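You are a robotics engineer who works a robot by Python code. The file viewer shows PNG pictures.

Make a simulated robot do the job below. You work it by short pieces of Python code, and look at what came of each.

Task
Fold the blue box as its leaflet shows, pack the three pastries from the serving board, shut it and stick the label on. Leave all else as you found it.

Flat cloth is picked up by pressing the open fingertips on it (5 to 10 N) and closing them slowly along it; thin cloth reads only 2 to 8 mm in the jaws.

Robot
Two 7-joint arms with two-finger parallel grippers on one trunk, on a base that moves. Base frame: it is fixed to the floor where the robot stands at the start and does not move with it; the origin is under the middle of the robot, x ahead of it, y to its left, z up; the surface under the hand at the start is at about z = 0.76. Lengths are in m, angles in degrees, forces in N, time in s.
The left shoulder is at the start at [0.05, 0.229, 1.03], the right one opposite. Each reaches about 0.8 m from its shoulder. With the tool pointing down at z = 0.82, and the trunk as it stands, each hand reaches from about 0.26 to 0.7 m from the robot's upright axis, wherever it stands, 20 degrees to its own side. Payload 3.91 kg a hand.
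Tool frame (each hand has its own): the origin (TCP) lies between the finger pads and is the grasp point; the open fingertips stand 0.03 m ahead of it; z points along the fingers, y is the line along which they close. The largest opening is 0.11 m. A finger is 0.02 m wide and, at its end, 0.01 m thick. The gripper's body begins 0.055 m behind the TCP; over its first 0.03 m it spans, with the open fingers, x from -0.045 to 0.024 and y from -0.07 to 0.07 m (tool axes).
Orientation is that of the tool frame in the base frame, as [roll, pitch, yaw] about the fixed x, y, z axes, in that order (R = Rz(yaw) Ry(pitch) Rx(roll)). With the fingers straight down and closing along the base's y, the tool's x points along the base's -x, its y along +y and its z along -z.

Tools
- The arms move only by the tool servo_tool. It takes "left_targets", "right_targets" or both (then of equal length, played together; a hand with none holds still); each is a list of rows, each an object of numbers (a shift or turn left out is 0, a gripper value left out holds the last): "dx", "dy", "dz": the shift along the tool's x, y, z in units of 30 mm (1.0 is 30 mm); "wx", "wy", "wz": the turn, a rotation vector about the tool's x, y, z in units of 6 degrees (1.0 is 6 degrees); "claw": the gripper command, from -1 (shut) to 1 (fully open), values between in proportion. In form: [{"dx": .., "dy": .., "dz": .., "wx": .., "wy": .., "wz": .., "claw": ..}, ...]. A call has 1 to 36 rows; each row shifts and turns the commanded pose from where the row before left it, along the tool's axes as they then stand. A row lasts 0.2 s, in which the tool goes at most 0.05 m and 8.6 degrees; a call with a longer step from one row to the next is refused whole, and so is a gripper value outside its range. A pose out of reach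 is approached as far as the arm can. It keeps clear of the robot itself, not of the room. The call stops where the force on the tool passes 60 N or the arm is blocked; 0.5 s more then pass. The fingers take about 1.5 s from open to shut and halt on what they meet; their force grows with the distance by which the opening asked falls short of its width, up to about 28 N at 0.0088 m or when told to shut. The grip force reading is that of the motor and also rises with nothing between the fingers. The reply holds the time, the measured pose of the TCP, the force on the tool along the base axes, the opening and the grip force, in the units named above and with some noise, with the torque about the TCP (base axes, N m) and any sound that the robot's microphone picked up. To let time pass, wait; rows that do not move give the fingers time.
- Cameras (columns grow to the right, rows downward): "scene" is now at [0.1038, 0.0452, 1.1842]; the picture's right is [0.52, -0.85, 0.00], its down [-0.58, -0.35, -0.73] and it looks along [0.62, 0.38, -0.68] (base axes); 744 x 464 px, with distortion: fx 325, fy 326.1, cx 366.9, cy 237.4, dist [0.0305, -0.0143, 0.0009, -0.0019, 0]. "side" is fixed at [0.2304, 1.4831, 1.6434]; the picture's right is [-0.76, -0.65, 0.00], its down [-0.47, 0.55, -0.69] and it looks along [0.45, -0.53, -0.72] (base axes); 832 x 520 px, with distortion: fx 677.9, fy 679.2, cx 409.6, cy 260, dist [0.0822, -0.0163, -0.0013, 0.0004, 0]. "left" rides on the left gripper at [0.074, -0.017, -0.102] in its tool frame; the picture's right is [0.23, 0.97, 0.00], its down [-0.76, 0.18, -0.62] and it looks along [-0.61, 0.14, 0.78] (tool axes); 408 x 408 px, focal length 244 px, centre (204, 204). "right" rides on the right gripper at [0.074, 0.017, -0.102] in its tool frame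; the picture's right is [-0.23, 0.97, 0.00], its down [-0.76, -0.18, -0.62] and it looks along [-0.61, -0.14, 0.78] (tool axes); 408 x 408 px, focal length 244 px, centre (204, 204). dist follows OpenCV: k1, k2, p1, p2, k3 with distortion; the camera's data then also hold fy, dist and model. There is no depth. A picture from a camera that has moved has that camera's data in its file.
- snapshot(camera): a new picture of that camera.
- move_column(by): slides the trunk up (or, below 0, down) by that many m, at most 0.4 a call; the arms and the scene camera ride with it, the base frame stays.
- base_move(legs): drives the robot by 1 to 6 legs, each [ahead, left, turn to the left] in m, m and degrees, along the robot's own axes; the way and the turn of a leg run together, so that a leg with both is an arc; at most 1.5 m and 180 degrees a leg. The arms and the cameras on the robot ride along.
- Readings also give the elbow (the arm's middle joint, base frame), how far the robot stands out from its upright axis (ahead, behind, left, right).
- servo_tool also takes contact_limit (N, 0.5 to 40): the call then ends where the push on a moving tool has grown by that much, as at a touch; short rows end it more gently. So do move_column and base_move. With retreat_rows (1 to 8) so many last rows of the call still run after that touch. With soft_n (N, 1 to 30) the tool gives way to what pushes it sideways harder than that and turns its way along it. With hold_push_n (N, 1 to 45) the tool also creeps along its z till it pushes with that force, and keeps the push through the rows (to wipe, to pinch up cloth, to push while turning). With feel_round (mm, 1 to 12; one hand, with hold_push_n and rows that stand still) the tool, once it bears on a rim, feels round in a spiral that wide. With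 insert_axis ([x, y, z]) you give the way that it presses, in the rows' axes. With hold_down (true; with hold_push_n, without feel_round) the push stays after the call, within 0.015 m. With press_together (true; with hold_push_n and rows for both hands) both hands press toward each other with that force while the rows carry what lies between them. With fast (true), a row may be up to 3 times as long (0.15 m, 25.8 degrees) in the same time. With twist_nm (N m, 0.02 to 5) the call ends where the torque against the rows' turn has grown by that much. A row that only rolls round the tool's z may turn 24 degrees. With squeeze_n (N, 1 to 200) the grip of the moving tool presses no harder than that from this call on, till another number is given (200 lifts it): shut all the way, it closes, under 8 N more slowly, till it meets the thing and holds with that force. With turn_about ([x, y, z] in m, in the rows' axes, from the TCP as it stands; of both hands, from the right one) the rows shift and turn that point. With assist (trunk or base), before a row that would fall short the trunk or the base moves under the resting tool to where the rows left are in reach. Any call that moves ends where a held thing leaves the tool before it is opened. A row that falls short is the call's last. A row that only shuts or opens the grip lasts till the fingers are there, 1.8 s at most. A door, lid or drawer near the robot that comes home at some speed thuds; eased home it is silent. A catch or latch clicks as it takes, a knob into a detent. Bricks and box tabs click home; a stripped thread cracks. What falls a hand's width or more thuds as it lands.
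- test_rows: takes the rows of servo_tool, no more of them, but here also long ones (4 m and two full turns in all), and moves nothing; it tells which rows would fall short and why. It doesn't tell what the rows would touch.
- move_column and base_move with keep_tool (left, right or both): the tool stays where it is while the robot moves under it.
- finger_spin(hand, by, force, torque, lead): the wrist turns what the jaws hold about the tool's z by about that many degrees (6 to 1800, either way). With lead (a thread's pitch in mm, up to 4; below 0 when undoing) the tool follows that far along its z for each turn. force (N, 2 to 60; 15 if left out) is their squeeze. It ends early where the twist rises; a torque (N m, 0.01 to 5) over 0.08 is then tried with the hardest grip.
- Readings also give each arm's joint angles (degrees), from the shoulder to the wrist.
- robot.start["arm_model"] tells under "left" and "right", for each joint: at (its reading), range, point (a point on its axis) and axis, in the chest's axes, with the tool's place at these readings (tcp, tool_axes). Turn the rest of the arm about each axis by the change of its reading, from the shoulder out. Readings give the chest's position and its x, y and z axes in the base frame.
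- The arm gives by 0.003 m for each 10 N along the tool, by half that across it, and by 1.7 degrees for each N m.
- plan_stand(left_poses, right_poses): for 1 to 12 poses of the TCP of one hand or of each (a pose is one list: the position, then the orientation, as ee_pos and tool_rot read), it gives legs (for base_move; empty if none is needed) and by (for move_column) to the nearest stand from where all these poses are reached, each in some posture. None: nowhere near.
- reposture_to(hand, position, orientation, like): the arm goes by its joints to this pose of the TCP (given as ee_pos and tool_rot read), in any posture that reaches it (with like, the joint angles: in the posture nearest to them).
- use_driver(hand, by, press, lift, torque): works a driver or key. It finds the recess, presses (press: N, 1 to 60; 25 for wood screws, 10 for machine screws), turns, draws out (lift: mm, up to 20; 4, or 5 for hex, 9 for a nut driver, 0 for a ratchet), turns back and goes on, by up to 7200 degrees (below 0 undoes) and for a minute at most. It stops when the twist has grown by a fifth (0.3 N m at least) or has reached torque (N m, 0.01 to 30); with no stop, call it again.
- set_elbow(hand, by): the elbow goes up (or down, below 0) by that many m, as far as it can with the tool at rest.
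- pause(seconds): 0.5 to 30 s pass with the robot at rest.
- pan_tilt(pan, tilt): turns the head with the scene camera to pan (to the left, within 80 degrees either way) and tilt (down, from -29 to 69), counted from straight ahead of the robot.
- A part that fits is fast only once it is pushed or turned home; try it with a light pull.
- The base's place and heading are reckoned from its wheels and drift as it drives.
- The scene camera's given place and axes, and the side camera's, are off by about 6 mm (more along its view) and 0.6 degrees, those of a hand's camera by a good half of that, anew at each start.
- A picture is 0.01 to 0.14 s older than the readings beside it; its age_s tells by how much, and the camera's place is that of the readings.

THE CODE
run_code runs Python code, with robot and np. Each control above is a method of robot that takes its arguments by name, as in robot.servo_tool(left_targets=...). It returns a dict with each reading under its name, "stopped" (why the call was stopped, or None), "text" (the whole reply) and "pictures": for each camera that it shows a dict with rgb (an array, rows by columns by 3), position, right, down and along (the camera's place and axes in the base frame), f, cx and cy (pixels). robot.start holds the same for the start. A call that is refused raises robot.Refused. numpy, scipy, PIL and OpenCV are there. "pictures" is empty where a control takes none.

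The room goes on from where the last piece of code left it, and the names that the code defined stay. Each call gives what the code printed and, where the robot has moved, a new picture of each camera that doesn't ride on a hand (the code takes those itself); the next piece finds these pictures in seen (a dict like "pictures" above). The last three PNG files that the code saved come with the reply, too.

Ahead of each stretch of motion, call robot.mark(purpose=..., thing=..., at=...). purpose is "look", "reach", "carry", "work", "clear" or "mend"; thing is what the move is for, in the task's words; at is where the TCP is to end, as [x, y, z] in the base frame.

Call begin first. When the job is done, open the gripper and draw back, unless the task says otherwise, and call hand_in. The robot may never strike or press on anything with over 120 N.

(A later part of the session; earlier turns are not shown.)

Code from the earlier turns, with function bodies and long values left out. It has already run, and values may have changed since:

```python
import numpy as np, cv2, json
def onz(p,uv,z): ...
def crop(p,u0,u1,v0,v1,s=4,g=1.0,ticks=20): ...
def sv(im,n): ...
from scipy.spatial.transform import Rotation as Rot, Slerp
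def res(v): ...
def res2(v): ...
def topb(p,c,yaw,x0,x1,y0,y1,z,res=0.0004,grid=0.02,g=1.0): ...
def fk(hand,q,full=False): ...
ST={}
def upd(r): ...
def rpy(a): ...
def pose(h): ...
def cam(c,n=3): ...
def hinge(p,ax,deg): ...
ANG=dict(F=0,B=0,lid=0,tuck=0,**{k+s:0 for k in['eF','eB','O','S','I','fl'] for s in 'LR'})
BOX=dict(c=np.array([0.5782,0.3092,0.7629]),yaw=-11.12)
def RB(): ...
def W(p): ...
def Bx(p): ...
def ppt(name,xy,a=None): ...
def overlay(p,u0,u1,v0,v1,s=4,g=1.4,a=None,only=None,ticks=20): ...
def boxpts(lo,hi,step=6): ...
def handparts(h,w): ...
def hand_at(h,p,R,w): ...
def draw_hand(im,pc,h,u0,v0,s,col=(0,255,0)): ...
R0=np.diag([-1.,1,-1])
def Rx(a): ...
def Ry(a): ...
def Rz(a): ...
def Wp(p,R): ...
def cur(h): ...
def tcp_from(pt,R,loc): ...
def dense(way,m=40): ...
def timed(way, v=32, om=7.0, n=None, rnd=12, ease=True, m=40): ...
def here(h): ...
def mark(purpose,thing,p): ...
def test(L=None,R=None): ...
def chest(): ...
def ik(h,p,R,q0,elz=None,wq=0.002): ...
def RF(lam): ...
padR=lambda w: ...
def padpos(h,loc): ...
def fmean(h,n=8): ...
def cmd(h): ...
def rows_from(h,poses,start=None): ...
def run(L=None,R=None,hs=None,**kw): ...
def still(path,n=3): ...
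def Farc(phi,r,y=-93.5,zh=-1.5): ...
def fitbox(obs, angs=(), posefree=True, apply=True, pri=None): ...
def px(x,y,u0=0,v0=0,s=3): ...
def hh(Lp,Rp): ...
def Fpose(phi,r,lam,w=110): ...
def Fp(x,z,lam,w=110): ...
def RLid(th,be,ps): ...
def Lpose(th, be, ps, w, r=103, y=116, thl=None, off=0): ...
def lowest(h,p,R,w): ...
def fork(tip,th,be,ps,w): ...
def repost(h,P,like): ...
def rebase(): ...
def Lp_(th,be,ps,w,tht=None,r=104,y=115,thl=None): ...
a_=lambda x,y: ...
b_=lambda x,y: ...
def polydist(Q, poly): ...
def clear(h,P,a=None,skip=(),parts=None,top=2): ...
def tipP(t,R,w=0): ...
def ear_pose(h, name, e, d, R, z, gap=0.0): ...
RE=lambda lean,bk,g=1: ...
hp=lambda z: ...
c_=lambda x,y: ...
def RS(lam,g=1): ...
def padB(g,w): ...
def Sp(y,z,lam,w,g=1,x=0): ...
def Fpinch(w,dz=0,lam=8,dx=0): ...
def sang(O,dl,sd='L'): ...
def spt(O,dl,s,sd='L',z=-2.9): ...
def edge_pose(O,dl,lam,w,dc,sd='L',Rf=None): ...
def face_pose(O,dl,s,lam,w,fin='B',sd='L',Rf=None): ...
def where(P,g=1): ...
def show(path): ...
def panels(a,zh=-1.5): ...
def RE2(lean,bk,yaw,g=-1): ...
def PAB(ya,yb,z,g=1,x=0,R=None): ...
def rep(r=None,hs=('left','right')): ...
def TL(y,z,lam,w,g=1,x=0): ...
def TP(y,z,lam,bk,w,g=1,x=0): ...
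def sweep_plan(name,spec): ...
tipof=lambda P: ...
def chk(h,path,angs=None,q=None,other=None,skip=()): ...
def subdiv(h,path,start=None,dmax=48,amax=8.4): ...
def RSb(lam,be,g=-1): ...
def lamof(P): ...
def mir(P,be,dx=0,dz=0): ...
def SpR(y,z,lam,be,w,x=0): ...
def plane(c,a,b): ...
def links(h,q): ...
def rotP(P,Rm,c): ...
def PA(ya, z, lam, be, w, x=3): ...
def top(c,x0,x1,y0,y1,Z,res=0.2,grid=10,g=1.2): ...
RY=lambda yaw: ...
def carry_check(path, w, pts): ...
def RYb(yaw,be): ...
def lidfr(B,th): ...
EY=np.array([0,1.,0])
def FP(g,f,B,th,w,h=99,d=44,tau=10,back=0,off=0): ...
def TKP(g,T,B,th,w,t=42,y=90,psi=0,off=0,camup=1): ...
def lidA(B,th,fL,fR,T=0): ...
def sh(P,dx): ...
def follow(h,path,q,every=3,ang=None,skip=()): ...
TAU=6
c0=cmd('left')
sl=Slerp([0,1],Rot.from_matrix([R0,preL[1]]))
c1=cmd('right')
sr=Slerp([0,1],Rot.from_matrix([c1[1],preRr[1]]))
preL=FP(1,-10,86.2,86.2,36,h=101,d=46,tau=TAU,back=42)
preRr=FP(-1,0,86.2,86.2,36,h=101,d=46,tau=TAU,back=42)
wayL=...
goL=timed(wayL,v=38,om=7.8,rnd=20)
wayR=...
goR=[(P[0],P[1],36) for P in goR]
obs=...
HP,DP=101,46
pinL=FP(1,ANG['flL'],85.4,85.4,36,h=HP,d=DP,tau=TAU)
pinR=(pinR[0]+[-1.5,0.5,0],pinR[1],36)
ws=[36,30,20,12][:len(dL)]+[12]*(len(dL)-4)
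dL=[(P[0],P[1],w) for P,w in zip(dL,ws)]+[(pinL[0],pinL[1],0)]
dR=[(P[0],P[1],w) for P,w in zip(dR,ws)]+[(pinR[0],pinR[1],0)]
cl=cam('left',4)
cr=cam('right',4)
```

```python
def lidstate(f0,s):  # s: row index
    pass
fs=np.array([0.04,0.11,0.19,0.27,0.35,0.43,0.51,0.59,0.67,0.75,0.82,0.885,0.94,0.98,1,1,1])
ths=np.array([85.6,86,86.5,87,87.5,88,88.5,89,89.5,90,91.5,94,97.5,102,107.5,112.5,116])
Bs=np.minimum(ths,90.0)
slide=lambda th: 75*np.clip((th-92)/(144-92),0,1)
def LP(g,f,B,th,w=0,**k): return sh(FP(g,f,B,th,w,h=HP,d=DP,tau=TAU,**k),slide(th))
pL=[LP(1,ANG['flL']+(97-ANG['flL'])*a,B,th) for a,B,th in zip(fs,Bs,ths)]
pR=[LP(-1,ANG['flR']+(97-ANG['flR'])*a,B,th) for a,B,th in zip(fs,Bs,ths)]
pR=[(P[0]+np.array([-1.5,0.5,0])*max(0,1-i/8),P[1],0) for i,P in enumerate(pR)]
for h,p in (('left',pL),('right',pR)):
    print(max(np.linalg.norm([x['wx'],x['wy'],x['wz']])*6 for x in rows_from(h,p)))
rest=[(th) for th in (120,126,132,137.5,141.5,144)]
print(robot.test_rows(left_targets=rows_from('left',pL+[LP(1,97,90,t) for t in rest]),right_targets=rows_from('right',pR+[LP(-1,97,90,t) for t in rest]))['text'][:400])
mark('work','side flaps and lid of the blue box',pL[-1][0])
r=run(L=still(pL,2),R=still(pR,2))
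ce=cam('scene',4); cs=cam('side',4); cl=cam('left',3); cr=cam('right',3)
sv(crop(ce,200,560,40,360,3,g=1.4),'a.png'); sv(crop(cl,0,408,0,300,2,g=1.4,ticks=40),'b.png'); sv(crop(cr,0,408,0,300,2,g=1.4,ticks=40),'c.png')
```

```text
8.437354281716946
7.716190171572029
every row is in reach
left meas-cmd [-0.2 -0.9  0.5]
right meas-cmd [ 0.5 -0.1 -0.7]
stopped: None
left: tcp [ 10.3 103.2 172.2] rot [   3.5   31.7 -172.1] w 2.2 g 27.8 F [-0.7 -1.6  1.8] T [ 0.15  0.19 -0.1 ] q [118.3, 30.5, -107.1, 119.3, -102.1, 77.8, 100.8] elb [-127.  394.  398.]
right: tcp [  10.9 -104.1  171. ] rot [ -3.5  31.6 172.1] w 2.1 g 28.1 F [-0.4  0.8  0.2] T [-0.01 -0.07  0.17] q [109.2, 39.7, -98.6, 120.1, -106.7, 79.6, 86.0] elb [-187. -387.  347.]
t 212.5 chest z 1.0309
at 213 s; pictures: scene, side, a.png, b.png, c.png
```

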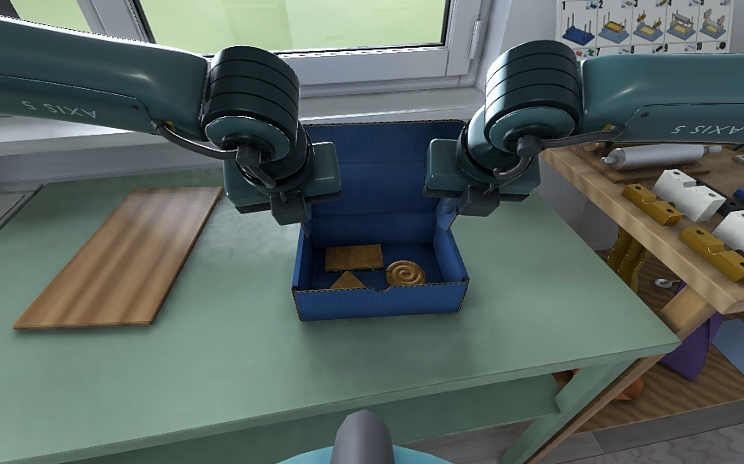

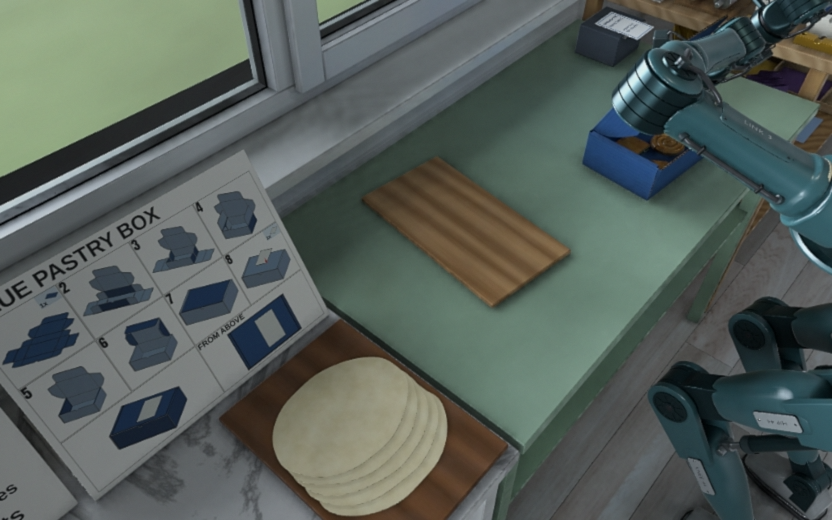

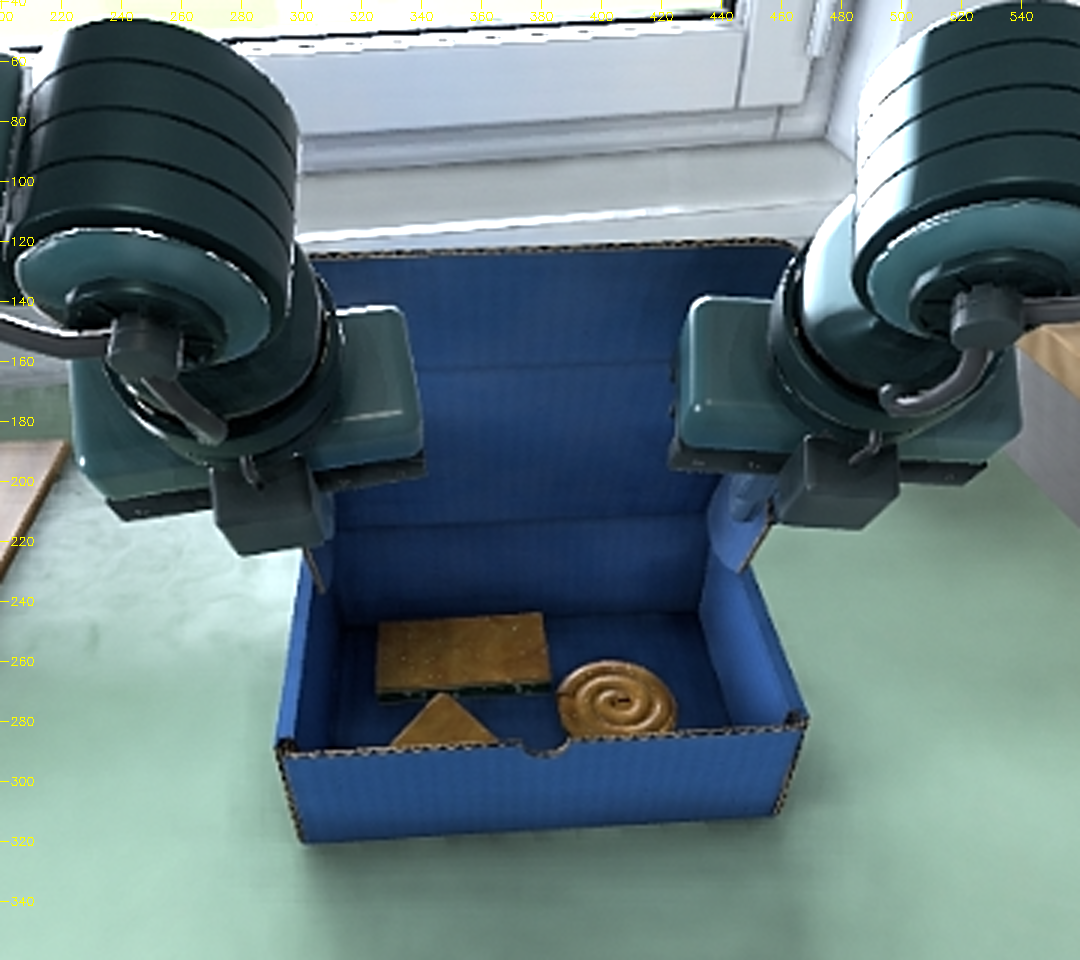

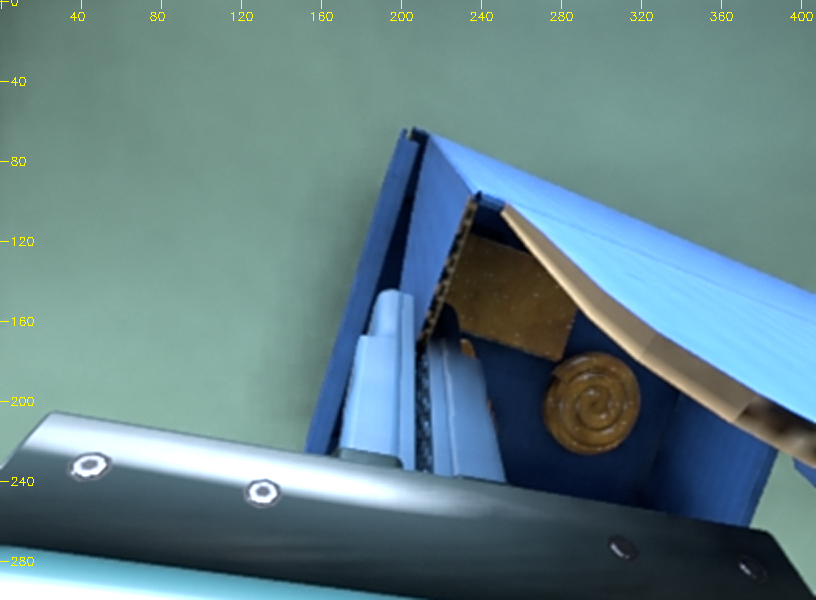

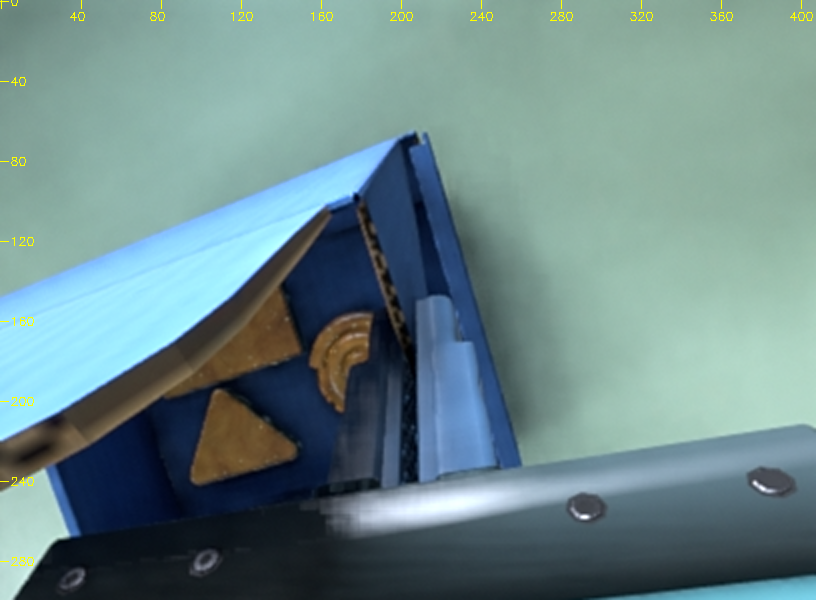

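```python
pL=[LP(1,97,90,t) for t in rest]; pR=[LP(-1,97,90,t) for t in rest]
a144=lidA(90,144,97,97)
print(clear('left',sh(pL[-1],-75),a144,skip=[('flL','f')],top=4))
mark('work','lid of the blue box',pL[-1][0])
r=run(L=still(pL,2),R=still(pR,2))
ce=cam('scene',4); cs=cam('side',4); cl=cam('left',3); cr=cam('right',3)
BOX['c']=W([75,0,0]); ANG.update(B=90,lid=54,flL=97,flR=97)
sv(overlay(ce,200,560,100,340,3,g=1.4,only=['F','tuck','lid','OL','OR']),'a.png'); sv(overlay(cs,540,760,40,220,5,g=1.6,only=['F','tuck','lid','OL','flL','B']),'b.png'); sv(overlay(cr,0,408,0,300,2,g=1.4,ticks=40,only=['F','tuck','lid','OR','flR','SR']),'c.png')
```

```text
[(11.4, 'SL', 'fm'), (12.7, 'IL', 'fm'), (14.4, 'OL', 'fm'), (16.2, 'SL', 'fp')]
left meas-cmd [ 1.1 -1.   0.8]
right meas-cmd [ 1.3 -0.5 -0.3]
stopped: None
left: tcp [ 18.5 103.  113.7] rot [  10.7   59.4 -166.9] w 2.2 g 27.7 F [ 0.2 -1.5  0.8] T [ 0.1  -0.07 -0.12] q [109.9, 23.0, -122.3, 129.9, -146.8, 87.8, 130.0] elb [-97. 356. 358.]
right: tcp [  18.8 -104.5  112.6] rot [-10.5  59.3 166.8] w 2.1 g 27.6 F [-0.3  2.7  1.3] T [-0.09  0.02  0.2 ] q [97.2, 40.0, -111.4, 132.0, -158.3, 81.3, 109.9] elb [-178. -389.  295.]
t 214.2 chest z 1.0321
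at 214 s; pictures: scene, side, a.png, b.png, c.png
```

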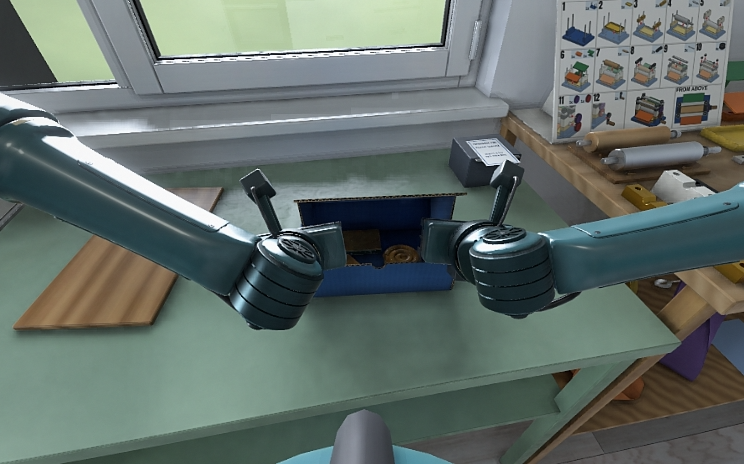

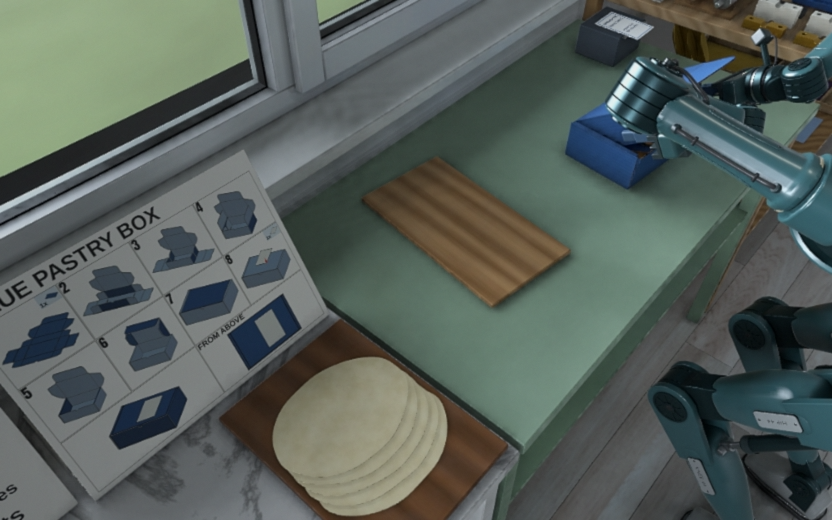

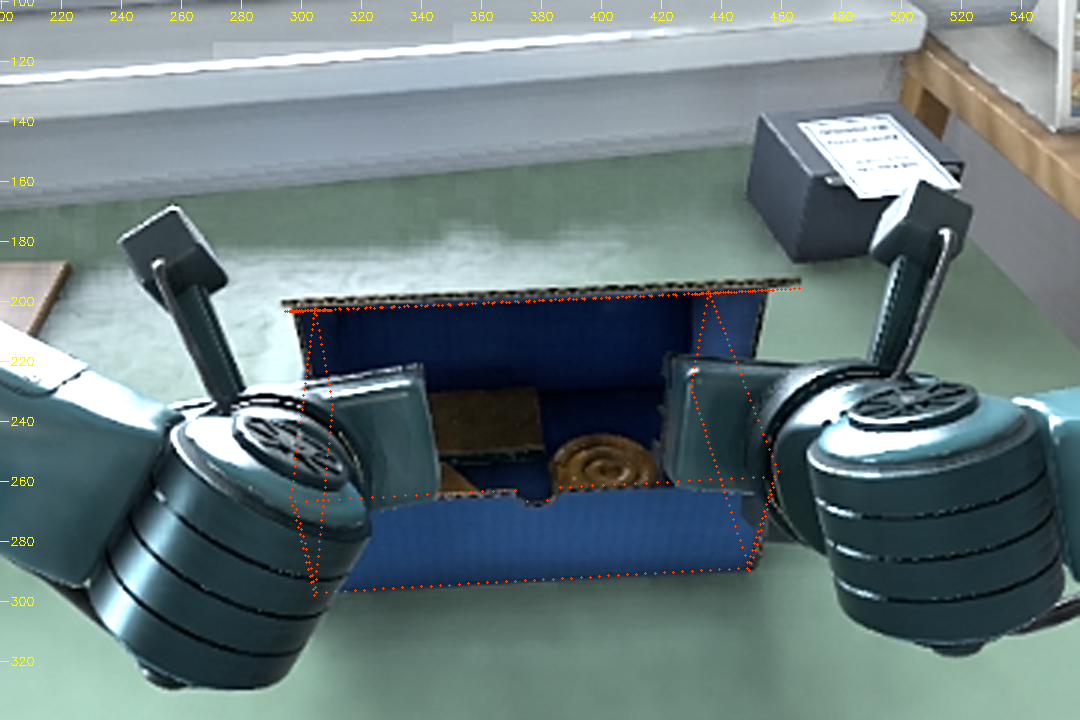

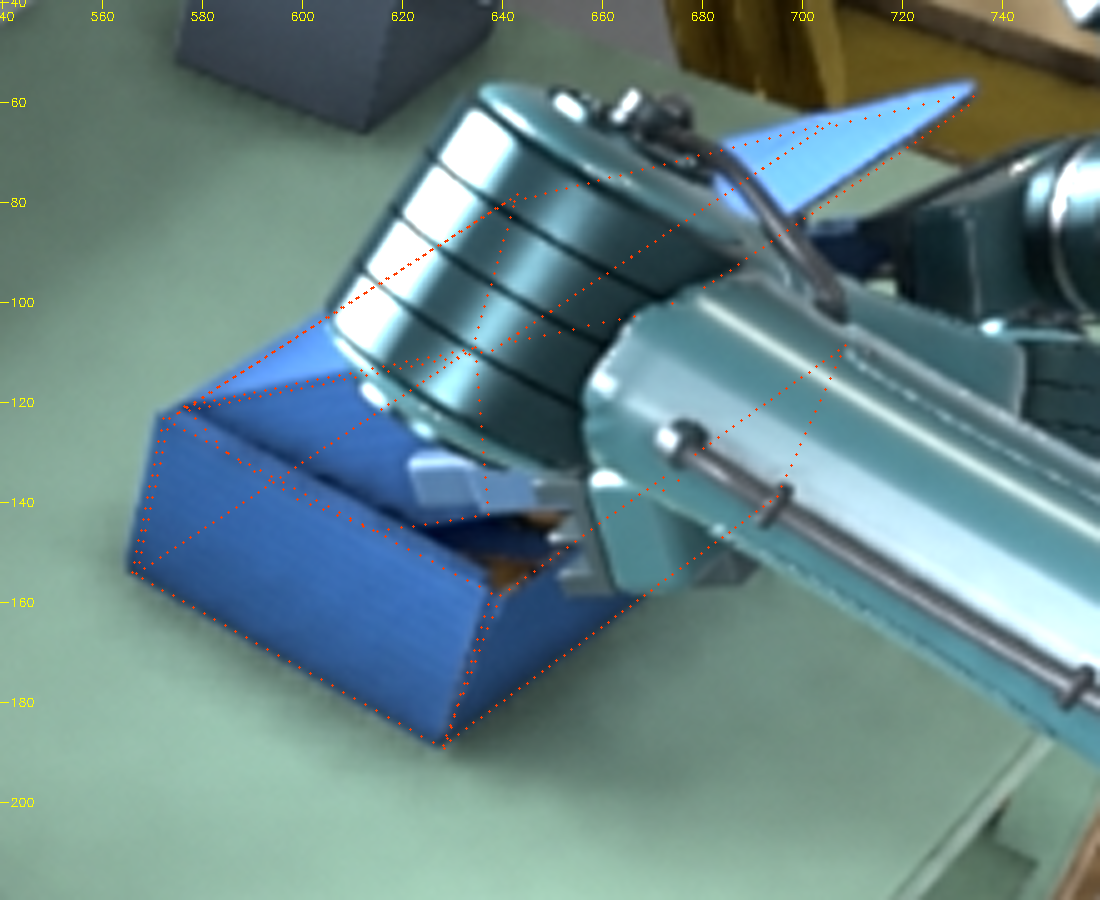

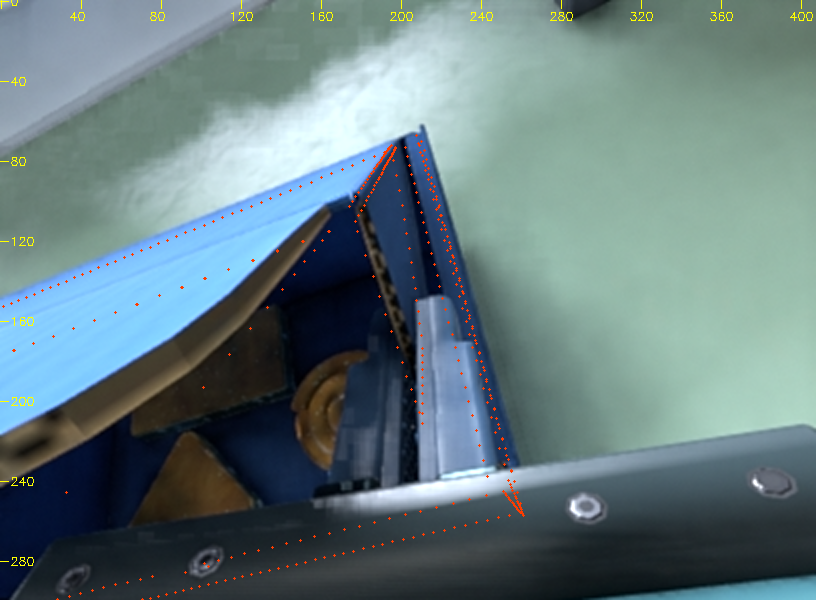

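```python
obs=[(ce,px(282,303,200,100,3),'tuck',(358,105,-1.5)),(ce,px(801,282,200,100,3),'tuck',(358,-105,-1.5)),(cs,px(976,86,540,40,5),'tuck',(366,-100,-1.5),2),
(cs,px(443,744,540,40,5),'base',(-78,121,-3)),(cs,px(127,570,540,40,5),'base',(77,121,-3)),(ce,px(757,569,200,100,3),'base',(-78,-121,-3)),
(cr,px(351,196,0,0,2),'lid',(304,-110,-3)),(cr,px(423,126,0,0,2),'OR',(77,-197,-3)),(cr,px(400,139,0,0,2),'lid',(154,-110,-3))]
fitbox(obs,('B','lid','tuck'),posefree=True,apply=True,pri=0.5)
TH=ANG['B']+ANG['lid']; BB=ANG['B']; print(TH)
c1=cmd('right'); zc=c1[1][:,2]
r1=(c1[0]+[0,-5,0],c1[1],22); r2=(c1[0]+[0,-6,0]-34*zc,c1[1],24)
preK=TKP(-1,ANG['tuck'],BB,TH,34,t=44,y=128)
sl=Slerp([0,1],Rot.from_matrix([r2[1],preK[1]]))
t2=tipof(r2)
way=[r1,r2,tipP(t2+[-2,-28,6],sl(0.18).as_matrix(),26),tipP((t2+tipof(preK))/2+[0,-42,0],sl(0.55).as_matrix(),30),tipP(tipof(preK)+[0,-12,-4],sl(0.9).as_matrix(),34),preK]
goK=timed(way,v=26,om=8.0,rnd=8)
A1=dict(ANG,flR=88)
q=chk('right',goK,A1,other=here('left'))
print(robot.test_rows(right_targets=rows_from('right',[r1]+goK))['text'][:400])
```

```text
shift [ 2.5 -1.4 -0.2] {'B': np.float64(91.9), 'lid': np.float64(51.6), 'tuck': np.float64(0.6)} res [-0.1  0.1  1.8 -0.1 -0.6  0.1 -1.2  1.3 -0.5  0.6 -0.7  0.3  0.2 -0.1  1.2  0.7 -1.6  0.1]
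143.47650176090173
0 [ -44. -108.  104.] 23 [(4.9, 'flR', 'fp'), (11.5, 'flR', 'fm')] low 93 93.1 [  98.   42. -111.  135. -158.   82.  110.] 0.0 [-257. -395.  296.]
1 [ -61. -110.  114.] 24 [(11.1, 'flR', 'fp'), (11.6, 'flR', 'fm')] low 103 94.6 [  99.   42. -110.  138. -156.   85.  110.] 0.0 [-261. -398.  301.]
2 [ -64. -119.  117.] 25 [(7.5, 'flR', 'fm'), (16.9, 'tuck', 'body')] low 104 110.4 [ 100.   50. -108.  139. -151.   75.  108.] 0.0 [-290. -425.  303.]
3 [ -64. -129.  119.] 25 [(8.7, 'flR', 'fm'), (12.1, 'tuck', 'body')] low 105 129.1 [ 102.   57. -107.  138. -143.   65.  104.] 0.0 [-320. -448.  302.]
4 [ -65. -138.  122.] 26 [(12.8, 'flR', 'fm'), (22.1, 'tuck', 'body')] low 106 147.8 [ 103.   63. -106.  136. -134.   56.   99.] 0.0 [-348. -464.  301.]
5 [ -66. -142.  127.] 27 [(18.0, 'flR', 'fm'), (27.0, 'lid', 'fm')] low 110 163.0 [ 104.   66. -105.  134. -122.   48.   92.] 0.0 [-367. -473.  300.]
6 [ -68. -146.  132.] 28 [(23.6, 'flR', 'fm'), (26.9, 'lid', 'fm')] low 113 172.5 [ 105.   70. -104.  130. -108.   43.   82.] 0.0 [-382. -479.  298.]
7 [ -69. -150.  137.] 28 [(29.2, 'lid', 'fm'), (29.6, 'flR', 'fm')] low 118 177.7 [ 104.   72. -103.  126.  -92.   40.   71.] 0.0 [-392. -483.  294.]
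8 [ -70. -154.  143.] 29 [(33.6, 'lid', 'fm'), (35.7, 'flR', 'fm')] low 123 183.5 [ 102.   73. -100.  122.  -77.   40.   59.] 0.0 [-399. -485.  289.]
9 [ -72. -158.  150.] 30 [(38.1, 'tuck', 'fm'), (39.7, 'lid', 'fm')] low 129 190.1 [ 99.  74. -97. 117. -62.  42.  49.] 0.0 [-402. -486.  283.]
10 [ -74. -158.  156.] 30 [(37.8, 'tuck', 'fm'), (42.5, 'lid', 'fm')] low 135 192.0 [ 96.  74. -95. 113. -51.  45.  42.] 0.0 [-399. -486.  279.]
11 [ -76. -154.  162.] 31 [(35.3, 'tuck', 'fm'), (42.3, 'lid', 'fm')] low 139 190.7 [ 93.  72. -93. 110. -41.  47.  37.] 0.0 [-394. -484.  274.]
12 [ -77. -149.  168.] 32 [(34.1, 'tuck', 'fm'), (43.0, 'lid', 'fm')] low 143 190.1 [ 90.  71. -92. 106. -32.  50.  34.] 0.0 [-388. -482.  269.]
13 [ -79. -146.  174.] 33 [(34.3, 'tuck', 'fm'), (43.6, 'lid', 'fm')] low 145 190.2 [ 87.  70. -90. 103. -24.  54.  31.] 0.0 [-381. -480.  263.]
14 [ -81. -142.  181.] 33 [(34.9, 'tuck', 'fm'), (44.9, 'lid', 'fm')] low 142 190.8 [ 84.  68. -89. 100. -17.  57.  29.] 0.0 [-374. -477.  256.]
15 [ -82. -138.  187.] 34 [(34.3, 'tuck', 'fm'), (40.4, 'tuck', 'fp')] low 129 188.1 [ 81.  67. -88.  97. -10.  60.  28.] 0.0 [-367. -474.  249.]
16 [ -82. -131.  189.] 34 [(30.9, 'tuck', 'fm'), (32.9, 'tuck', 'fp')] low 114 180.7 [ 78.  65. -87.  95.  -5.  62.  27.] 0.0 [-358. -469.  241.]
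17 [ -82. -128.  191.] 34 [(28.8, 'tuck', 'fm'), (28.8, 'tuck', 'fp')] low 106 176.9 [ 77.  64. -87.  94.  -2.  63.  27.] 0.0 [-354. -467.  236.]
every row is in reach
at 214 s; pictures: scene, side
```

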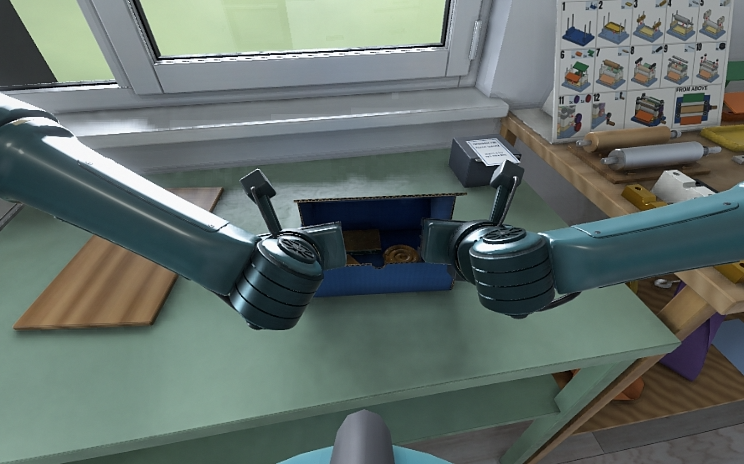

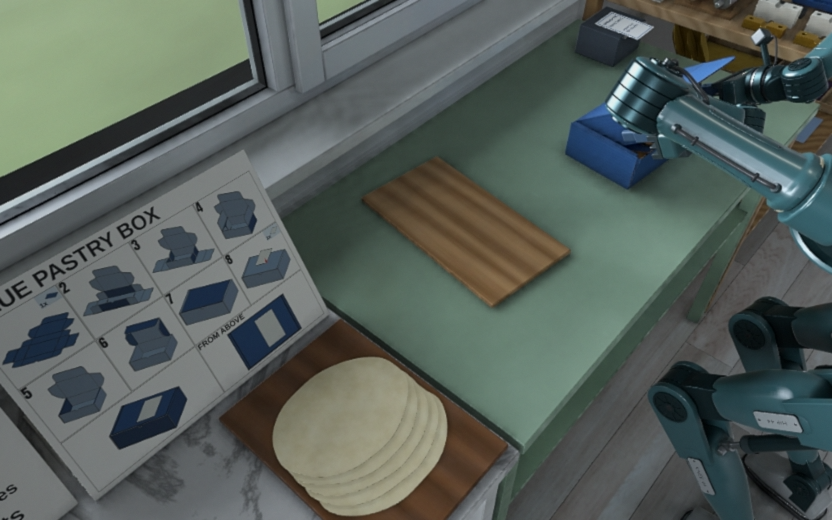

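```python
r1=(c1[0]+[0,-6.5,0],c1[1],22); r2=(c1[0]+[0,-7.5,0]-34*zc,c1[1],25)
t2=tipof(r2)
way=[r1,r2,tipP(t2+[-2,-30,4],sl(0.18).as_matrix(),25),tipP((t2+tipof(preK))/2+[0,-38,0],sl(0.55).as_matrix(),34),tipP(tipof(preK)+[0,-10,-4],sl(0.9).as_matrix(),34),preK]
goK=timed(way,v=26,om=8.0,rnd=8)
goK=[(P[0],P[1],25 if i<7 else 34) for i,P in enumerate(goK)]
mark('reach','tuck flap of the lid',preK[0])
r=run(R=still([(c1[0],c1[1],12),(c1[0]+[0,-3.5,0],c1[1],22),r1]+goK,1),hs=['left','right'])
ANG['flR']=88
cr=cam('right',4); ce=cam('scene',4)
sv(overlay(cr,0,408,0,300,3,g=1.2,ticks=40,only=['F','tuck','lid','OR','flR','SR']),'a.png'); sv(overlay(ce,200,600,100,340,3,g=1.4,only=['F','tuck','lid','OL','OR','flR']),'b.png')
```

```text
right meas-cmd [ 1.9 -1.9 -0.8]
stopped: None
left: tcp [-59.7 104.4 113.7] rot [  10.5   59.4 -166.7] w 2.0 g 27.7 F [-0.6  1.1  0.9] T [ 0.03  0.09 -0.04] q [110.2, 23.2, -122.0, 130.1, -146.3, 87.9, 129.8] elb [-176.  358.  359.]
right: tcp [ -79.8 -159.9  189.8] rot [-89.9 -36.2 179.5] w 34.8 g 0.0 F [-0.2  0.1  0.3] T [-0.01  0.03  0.04] q [80.0, 64.0, -90.5, 94.5, -0.5, 62.8, 25.8] elb [-354. -467.  239.]
t 219.1 chest z 1.0289
at 219 s; pictures: scene, side, a.png, b.png
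```

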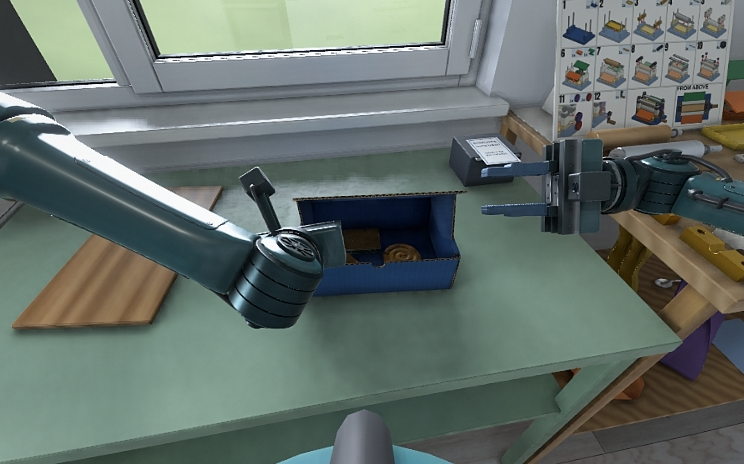

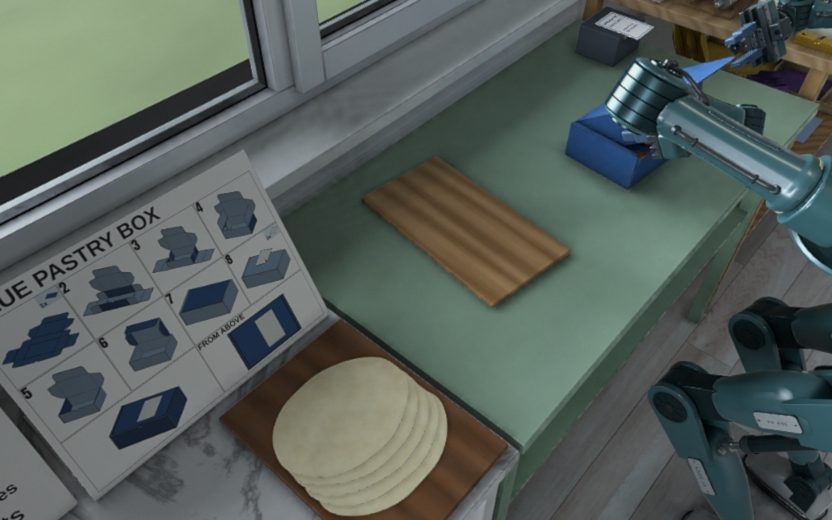

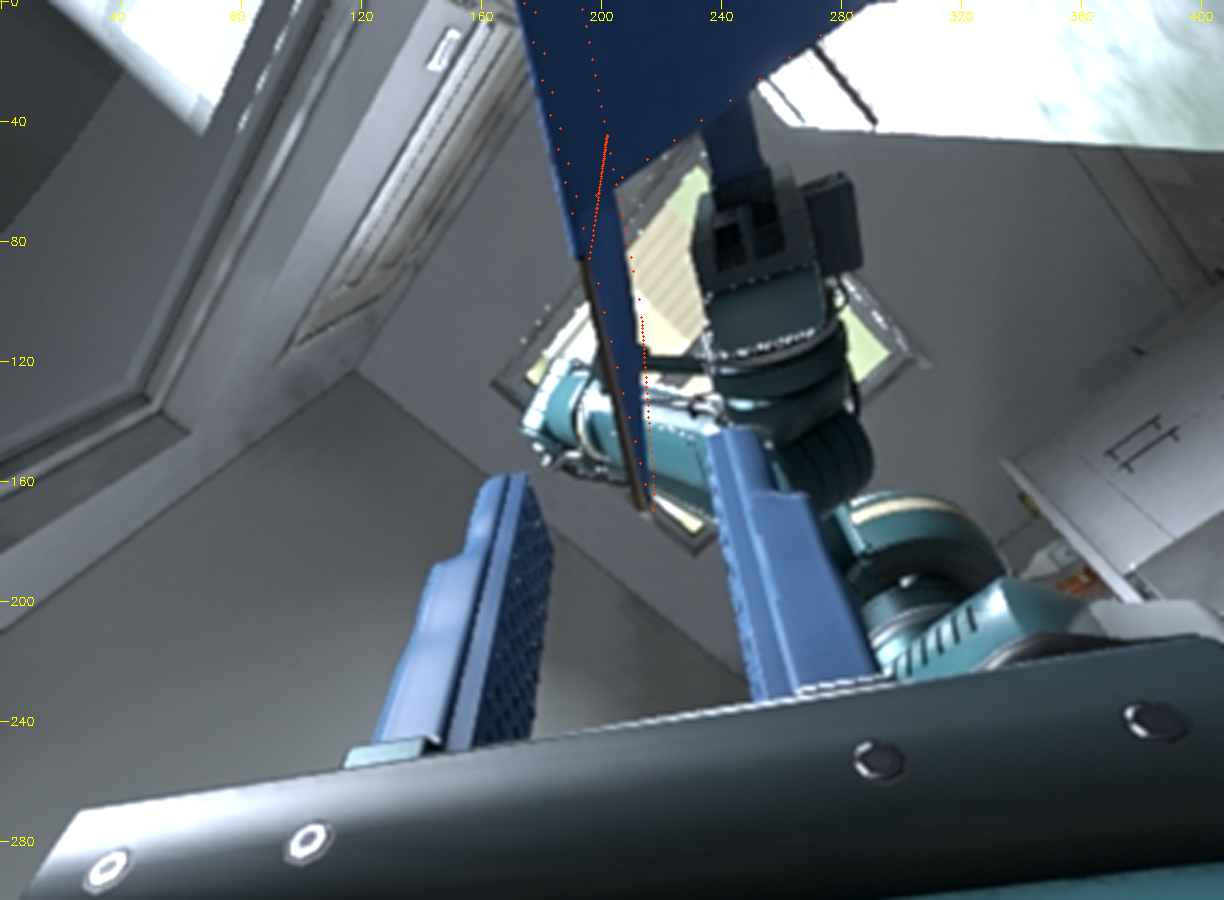

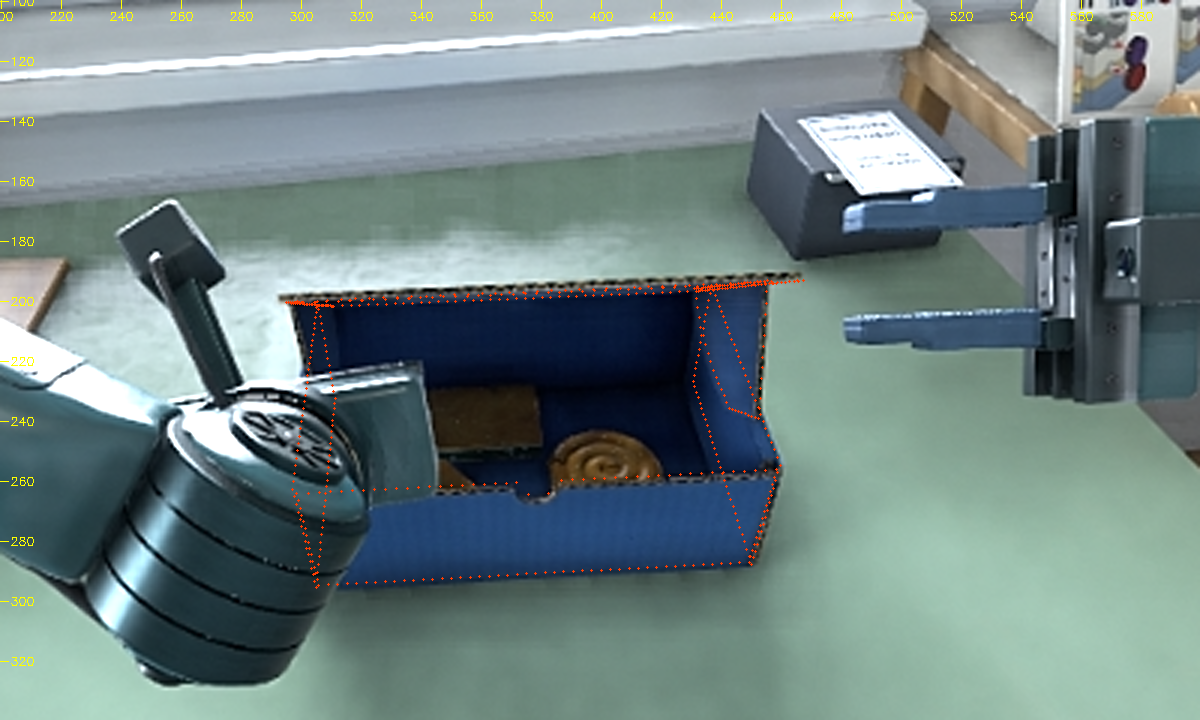

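```python
ANG['lid']-=0.6; TH=ANG['B']+ANG['lid']; ANG['tuck']=0.0
TK=44; YK=86
offR=np.array([-1.5,1.2,0.6])
def RK(T,th,w,y=YK,off=0): P=TKP(-1,T,BB,th,w,t=TK,y=y,off=off); return (P[0]+offR,P[1],w)
pin=[RK(0,TH,34,120),RK(0,TH,28,106),RK(0,TH,20,93),RK(0,TH,12,YK),RK(0,TH,0)]
mark('reach','tuck flap of the lid',pin[-1][0])
r=run(R=still(pin,1),hs=['left','right'])
cr=cam('right',3)
sv(overlay(cr,0,408,0,300,2,g=1.2,ticks=40,only=['F','tuck','lid','OR','flR','SR']),'a.png')
def corner(B,th,T,a,y,gap=0,w=None,a1=None):
    H,u,n=lidfr(B,th); Tr=np.radians(T); e=u*np.cos(Tr)+n*np.sin(Tr); m=-u*np.sin(Tr)+n*np.cos(Tr)
    C=H+150*u; p1=C-(a1 or a)*u-1.4*n; p2=C+a*e-1.4*m      # contacts on lid top and tuck face
    yv=(p2-p1); ww=np.linalg.norm(yv); yv/=ww           # tool y points to the robot side (yaw +90)
    x=np.array([0,-1.,0]); z=np.cross(x,yv); R=np.c_[x,yv,z]
    return tipP((p1+p2)/2+y*EY-gap*z,R,ww if w is None else w)
AC=33
for th,T in ((TH,90),(TH+4,100),(TH+8,110),(158,110)):
    P=corner(BB,th,T,AC,-25); print(th,T,np.round(tipof(P),1),np.round(P[1][:,2],2),round(P[2],1),*ik('left',P[0],P[1],[100,10,-85,95,-85,100,-10]))
```

```text
right meas-cmd [ 0.5 -1.7 -1.7]
stopped: None
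left: tcp [-59.6 104.5 113.8] rot [  10.5   59.4 -166.7] w 2.0 g 27.9 F [-0.5 -0.5  1.1] T [ 0.07  0.06 -0.07] q [110.1, 23.1, -122.1, 130.0, -146.5, 88.0, 129.8] elb [-173.  356.  356.]
right: tcp [ -81.3 -116.5  191.4] rot [-89.9 -37.3 179.7] w 2.0 g 27.6 F [ 0.5 -0.2 -0.3] T [-0.05  0.04  0.01] q [81.2, 60.6, -92.0, 98.3, 0.3, 55.6, 26.6] elb [-335. -461.  243.]
t 220.9 chest z 1.0299
142.8765017609017 90 [-42.1 -25.  143.9] [ 0.14  0.   -0.99] 48.6 [ 99.8   6.1 -85.5  79.8 -89.1  95.4 -12.7] 0.0 [-153.  262.  322.]
146.8765017609017 100 [-44.1 -25.  134.1] [ 0.29  0.   -0.96] 44.6 [100.1   7.9 -87.9  89.1 -96.9  92.1  -5.6] 0.0 [-153.  272.  322.]
150.8765017609017 110 [-45.2 -25.  124.9] [ 0.44  0.   -0.9 ] 40.1 [  99.9    8.6  -90.6   96.8 -106.    90.5    1.6] 0.0 [-152.  275.  321.]
158 110 [-50.4 -25.  109.7] [ 0.54  0.   -0.84] 40.1 [  98.6    8.5  -93.5  102.9 -114.9   90.6    8.4] 0.0 [-151.  274.  313.]
at 221 s; pictures: scene, side, a.png
```

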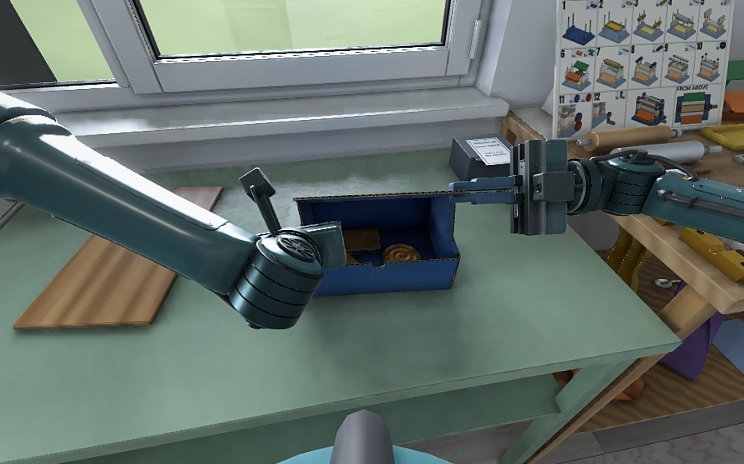

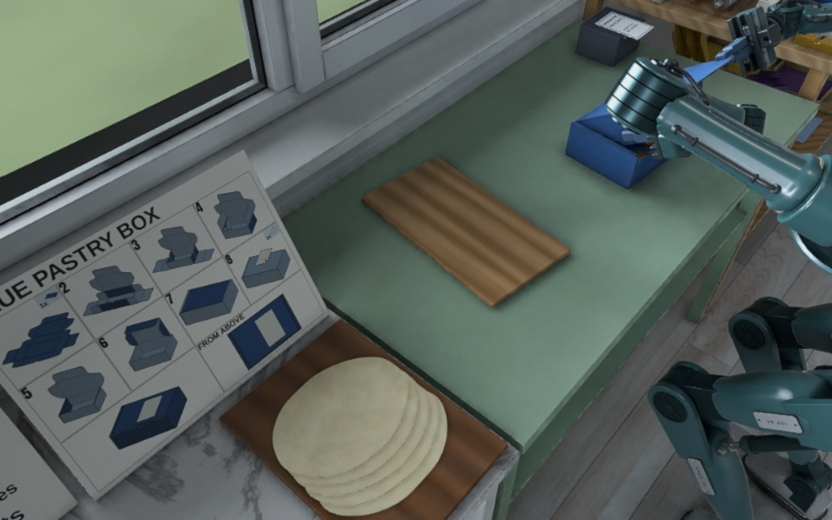

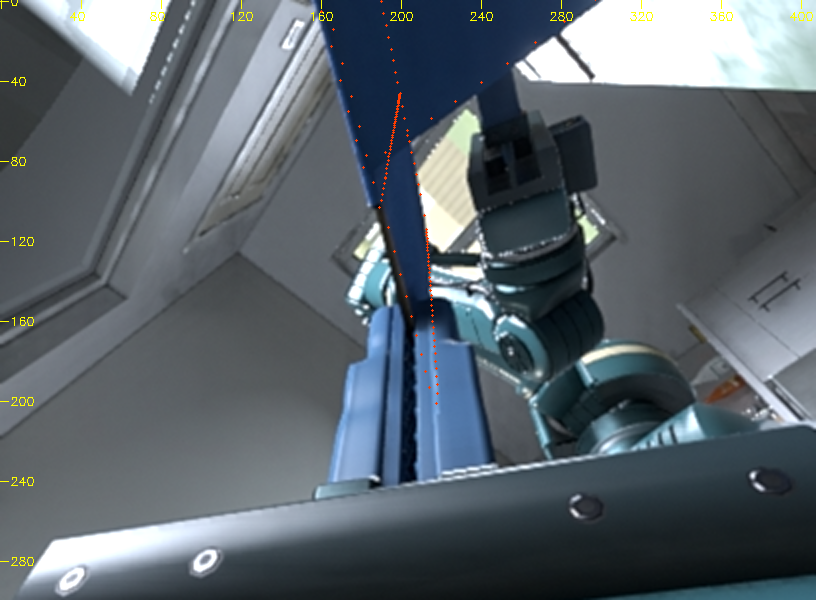

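```python
TH2=147.0; T2=91
c0=cmd('left'); zc=c0[1][:,2]
l1=(c0[0]+[0,6.5,0],c0[1],22); l2=(c0[0]+[0,7.5,0]-34*zc,c0[1],25); t2=tipof(l2)
YC=-20
preC=corner(BB,TH2,T2,AC,YC,gap=14,w=56)
sl=Slerp([0,1],Rot.from_matrix([l2[1],preC[1]])); print('turn',np.degrees(Rot.from_matrix(l2[1].T@preC[1]).magnitude()))
S=lambda t: sl(t).as_matrix()
way=[l1,l2,tipP(t2+[-2,52,0],S(0.06),25),tipP(t2+[2,62,35],S(0.28),25),tipP([-52,150,196],S(0.55),30),tipP([-48,60,200],S(0.85),50),tipP(tipof(preC)+[-3,12,28],S(0.98),56),preC]
goC=timed(way,v=32,om=8.0,rnd=12)
goC=[(P[0],P[1],25 if i<9 else min(56,25+8*(i-8))) for i,P in enumerate(goC)]
Lp=[(c0[0],c0[1],12),(c0[0]+[0,3.5,0],c0[1],22),l1]+goC
n0=10; Ts=np.array([3,10,18,26,34,42,50,58,66,74,81,87,T2])
Rr=[RK(0,TH,None)]*n0+[RK(T,TH+(TH2-TH)*max(0,(T-60))/(T2-60),None) for T in Ts]
Tseq=[0]*n0+list(Ts)
n=max(len(Lp),len(Rr)); print(len(Lp),len(Rr))
Lp+=[Lp[-1]]*(n-len(Lp)); Rr+=[Rr[-1]]*(n-len(Rr)); Tseq+=[T2]*(n-len(Tseq))
q=ST['left_joint angles']; q2=ST['right_joint angles']
for i in range(n):
    a=dict(ANG,flL=88,flR=88,tuck=Tseq[i],lid=TH+(TH2-TH)*max(0,(Tseq[i]-60))/(T2-60)-BB)
    q,e,el=ik('left',Lp[i][0],Lp[i][1],q); q2,e2,el2=ik('right',Rr[i][0],Rr[i][1],q2)
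    print(i,Tseq[i],np.round(tipof(Lp[i])),clear('left',Lp[i],a),np.round(q),e,'|',clear('right',(Rr[i][0],Rr[i][1],2),a,skip=[('tuck','f')],top=1),e2,el2,hh(Lp[i],(Rr[i][0],Rr[i][1],2))[0])
print(robot.test_rows(left_targets=rows_from('left',Lp),right_targets=rows_from('right',Rr))['text'][:400])
```

```text
turn 105.73361290705505
21 23
0 0 [-34. 106.  98.] [(0.0, 'flL', 'fm'), (9.0, 'flL', 'fp')] [ 110.   24. -122.  130. -147.   88.  130.] 0.0 | [(35.6, 'lid', 'fm')] 0.0 [-335. -459.  241.] 137.4
1 0 [-34. 109.  98.] [(5.0, 'flL', 'fm'), (10.4, 'flL', 'fp')] [ 110.   24. -122.  131. -147.   88.  130.] 0.0 | [(35.6, 'lid', 'fm')] 0.0 [-335. -459.  241.] 140.9
2 0 [-34. 112.  98.] [(7.4, 'flL', 'fp'), (8.0, 'flL', 'fm')] [ 110.   25. -123.  131. -147.   88.  130.] 0.0 | [(35.6, 'lid', 'fm')] 0.0 [-335. -459.  241.] 143.8
3 0 [-47. 112. 105.] [(8.8, 'flL', 'fp'), (9.8, 'flL', 'fm')] [ 111.   25. -122.  134. -146.   90.  131.] 0.0 | [(35.6, 'lid', 'fm')] 0.0 [-335. -459.  241.] 144.2
4 0 [-64. 120. 115.] [(7.1, 'flL', 'fp'), (21.9, 'flL', 'fm')] [ 113.   26. -121.  138. -144.   91.  130.] 0.0 | [(35.6, 'lid', 'fm')] 0.0 [-335. -459.  241.] 153.4
5 0 [-65. 151. 115.] [(18.2, 'flL', 'fp'), (31.4, 'SL', 'fp')] [ 116.   34. -125.  142. -147.   86.  125.] 0.0 | [(35.6, 'lid', 'fm')] 0.0 [-335. -459.  241.] 184.1
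6 0 [-65. 166. 121.] [(33.0, 'flL', 'fp'), (36.1, 'tuck', 'body')] [ 121.   40. -128.  143. -146.   78.  116.] 0.0 | [(35.6, 'lid', 'fm')] 0.0 [-335. -459.  241.] 200.7
7 0 [-64. 170. 133.] [(36.2, 'tuck', 'body'), (36.9, 'flL', 'fp')] [ 126.   44. -128.  143. -140.   71.  104.] 0.0 | [(35.6, 'lid', 'fm')] 0.0 [-335. -459.  241.] 205.7
8 0 [-62. 173. 145.] [(40.5, 'tuck', 'body'), (41.6, 'flL', 'fp')] [ 132.   47. -129.  141. -132.   64.   90.] 0.0 | [(35.6, 'lid', 'fm')] 0.0 [-335. -459.  241.] 211.9
9 0 [-60. 170. 158.] [(39.8, 'lid', 'fp'), (41.0, 'flL', 'fp')] [ 136.   48. -129.  138. -122.   59.   77.] 0.0 | [(35.6, 'lid', 'fm')] 0.0 [-335. -459.  241.] 212.3
10 3 [-57. 163. 170.] [(34.1, 'lid', 'fp'), (34.9, 'tuck', 'fp')] [ 139.   47. -128.  134. -112.   56.   63.] 0.0 | [(35.5, 'lid', 'fp')] 0.0 [-336. -460.  239.] 209.1
11 10 [-55. 156. 183.] [(29.4, 'tuck', 'fp'), (33.1, 'lid', 'fp')] [ 140.   45. -126.  130. -101.   56.   48.] 0.0 | [(35.4, 'lid', 'fm')] 0.0 [-339. -460.  235.] 207.2
12 18 [-52. 148. 195.] [(25.2, 'tuck', 'fp'), (34.7, 'lid', 'fp')] [ 140.   43. -123.  125.  -92.   57.   35.] 0.0 | [(35.2, 'lid', 'fp')] 0.0 [-341. -461.  229.] 205.8
13 26 [-51. 127. 197.] [(14.8, 'tuck', 'fp'), (32.3, 'lid', 'fp')] [ 138.   39. -121.  120.  -85.   59.   26.] 0.0 | [(35.0, 'lid', 'fp')] 0.0 [-342. -461.  224.] 186.5
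14 34 [-50. 104. 198.] [(14.1, 'tuck', 'fp'), (34.3, 'lid', 'fp')] [ 136.   33. -118.  115.  -80.   61.   17.] 0.0 | [(34.8, 'lid', 'fp')] 0.0 [-343. -460.  219.] 164.7
15 42 [-49.  82. 199.] [(20.6, 'tuck', 'fp'), (36.8, 'lid', 'fp')] [ 133.   28. -116.  109.  -75.   65.    8.] 0.0 | [(34.5, 'lid', 'fp')] 0.0 [-343. -459.  213.] 144.8
16 50 [-48.  59. 199.] [(27.3, 'tuck', 'fp'), (37.7, 'lid', 'fp')] [ 131.   23. -113.  102.  -71.   68.   -0.] 0.0 | [(31.5, 'flR', 'fp')] 0.0 [-343. -458.  207.] 126.8
17 58 [-50.  31. 190.] [(24.8, 'tuck', 'fp'), (34.8, 'lid', 'fp')] [ 128.   16. -112.   97.  -69.   71.   -5.] 0.0 | [(27.2, 'flR', 'fp')] 0.0 [-343. -456.  202.] 101.3
18 66 [-52.   2. 180.] [(22.4, 'tuck', 'fp'), (28.8, 'lid', 'fm')] [ 126.   10. -111.   91.  -68.   73.  -10.] 0.0 | [(22.5, 'flR', 'fp')] 0.0 [-342. -454.  195.] 75.6
19 74 [-51. -14. 162.] [(12.4, 'tuck', 'fp'), (17.4, 'lid', 'fm')] [ 124.    6. -111.   88.  -68.   74.  -12.] 0.0 | [(17.6, 'flR', 'fp')] 0.0 [-341. -452.  187.] 60.0
20 81 [-50. -20. 149.] [(6.7, 'tuck', 'fp'), (9.7, 'lid', 'fm')] [ 122.    5. -112.   86.  -68.   73.  -12.] 0.0 | [(13.2, 'flR', 'fp')] 0.0 [-340. -449.  181.] 54.8
21 87 [-50. -20. 149.] [(10.4, 'tuck', 'fp'), (11.4, 'lid', 'fm')] [ 122.    5. -112.   86.  -68.   73.  -12.] 0.0 | [(9.4, 'flR', 'fp')] 0.0 [-338. -446.  176.] 54.9
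22 91 [-50. -20. 149.] [(12.6, 'lid', 'fm'), (12.6, 'tuck', 'fp')] [ 122.    5. -112.   86.  -68.   73.  -12.] 0.0 | [(6.8, 'flR', 'fp')] 0.0 [-337. -444.  172.] 55.3
every row is in reach
at 221 s; pictures: scene, side
```

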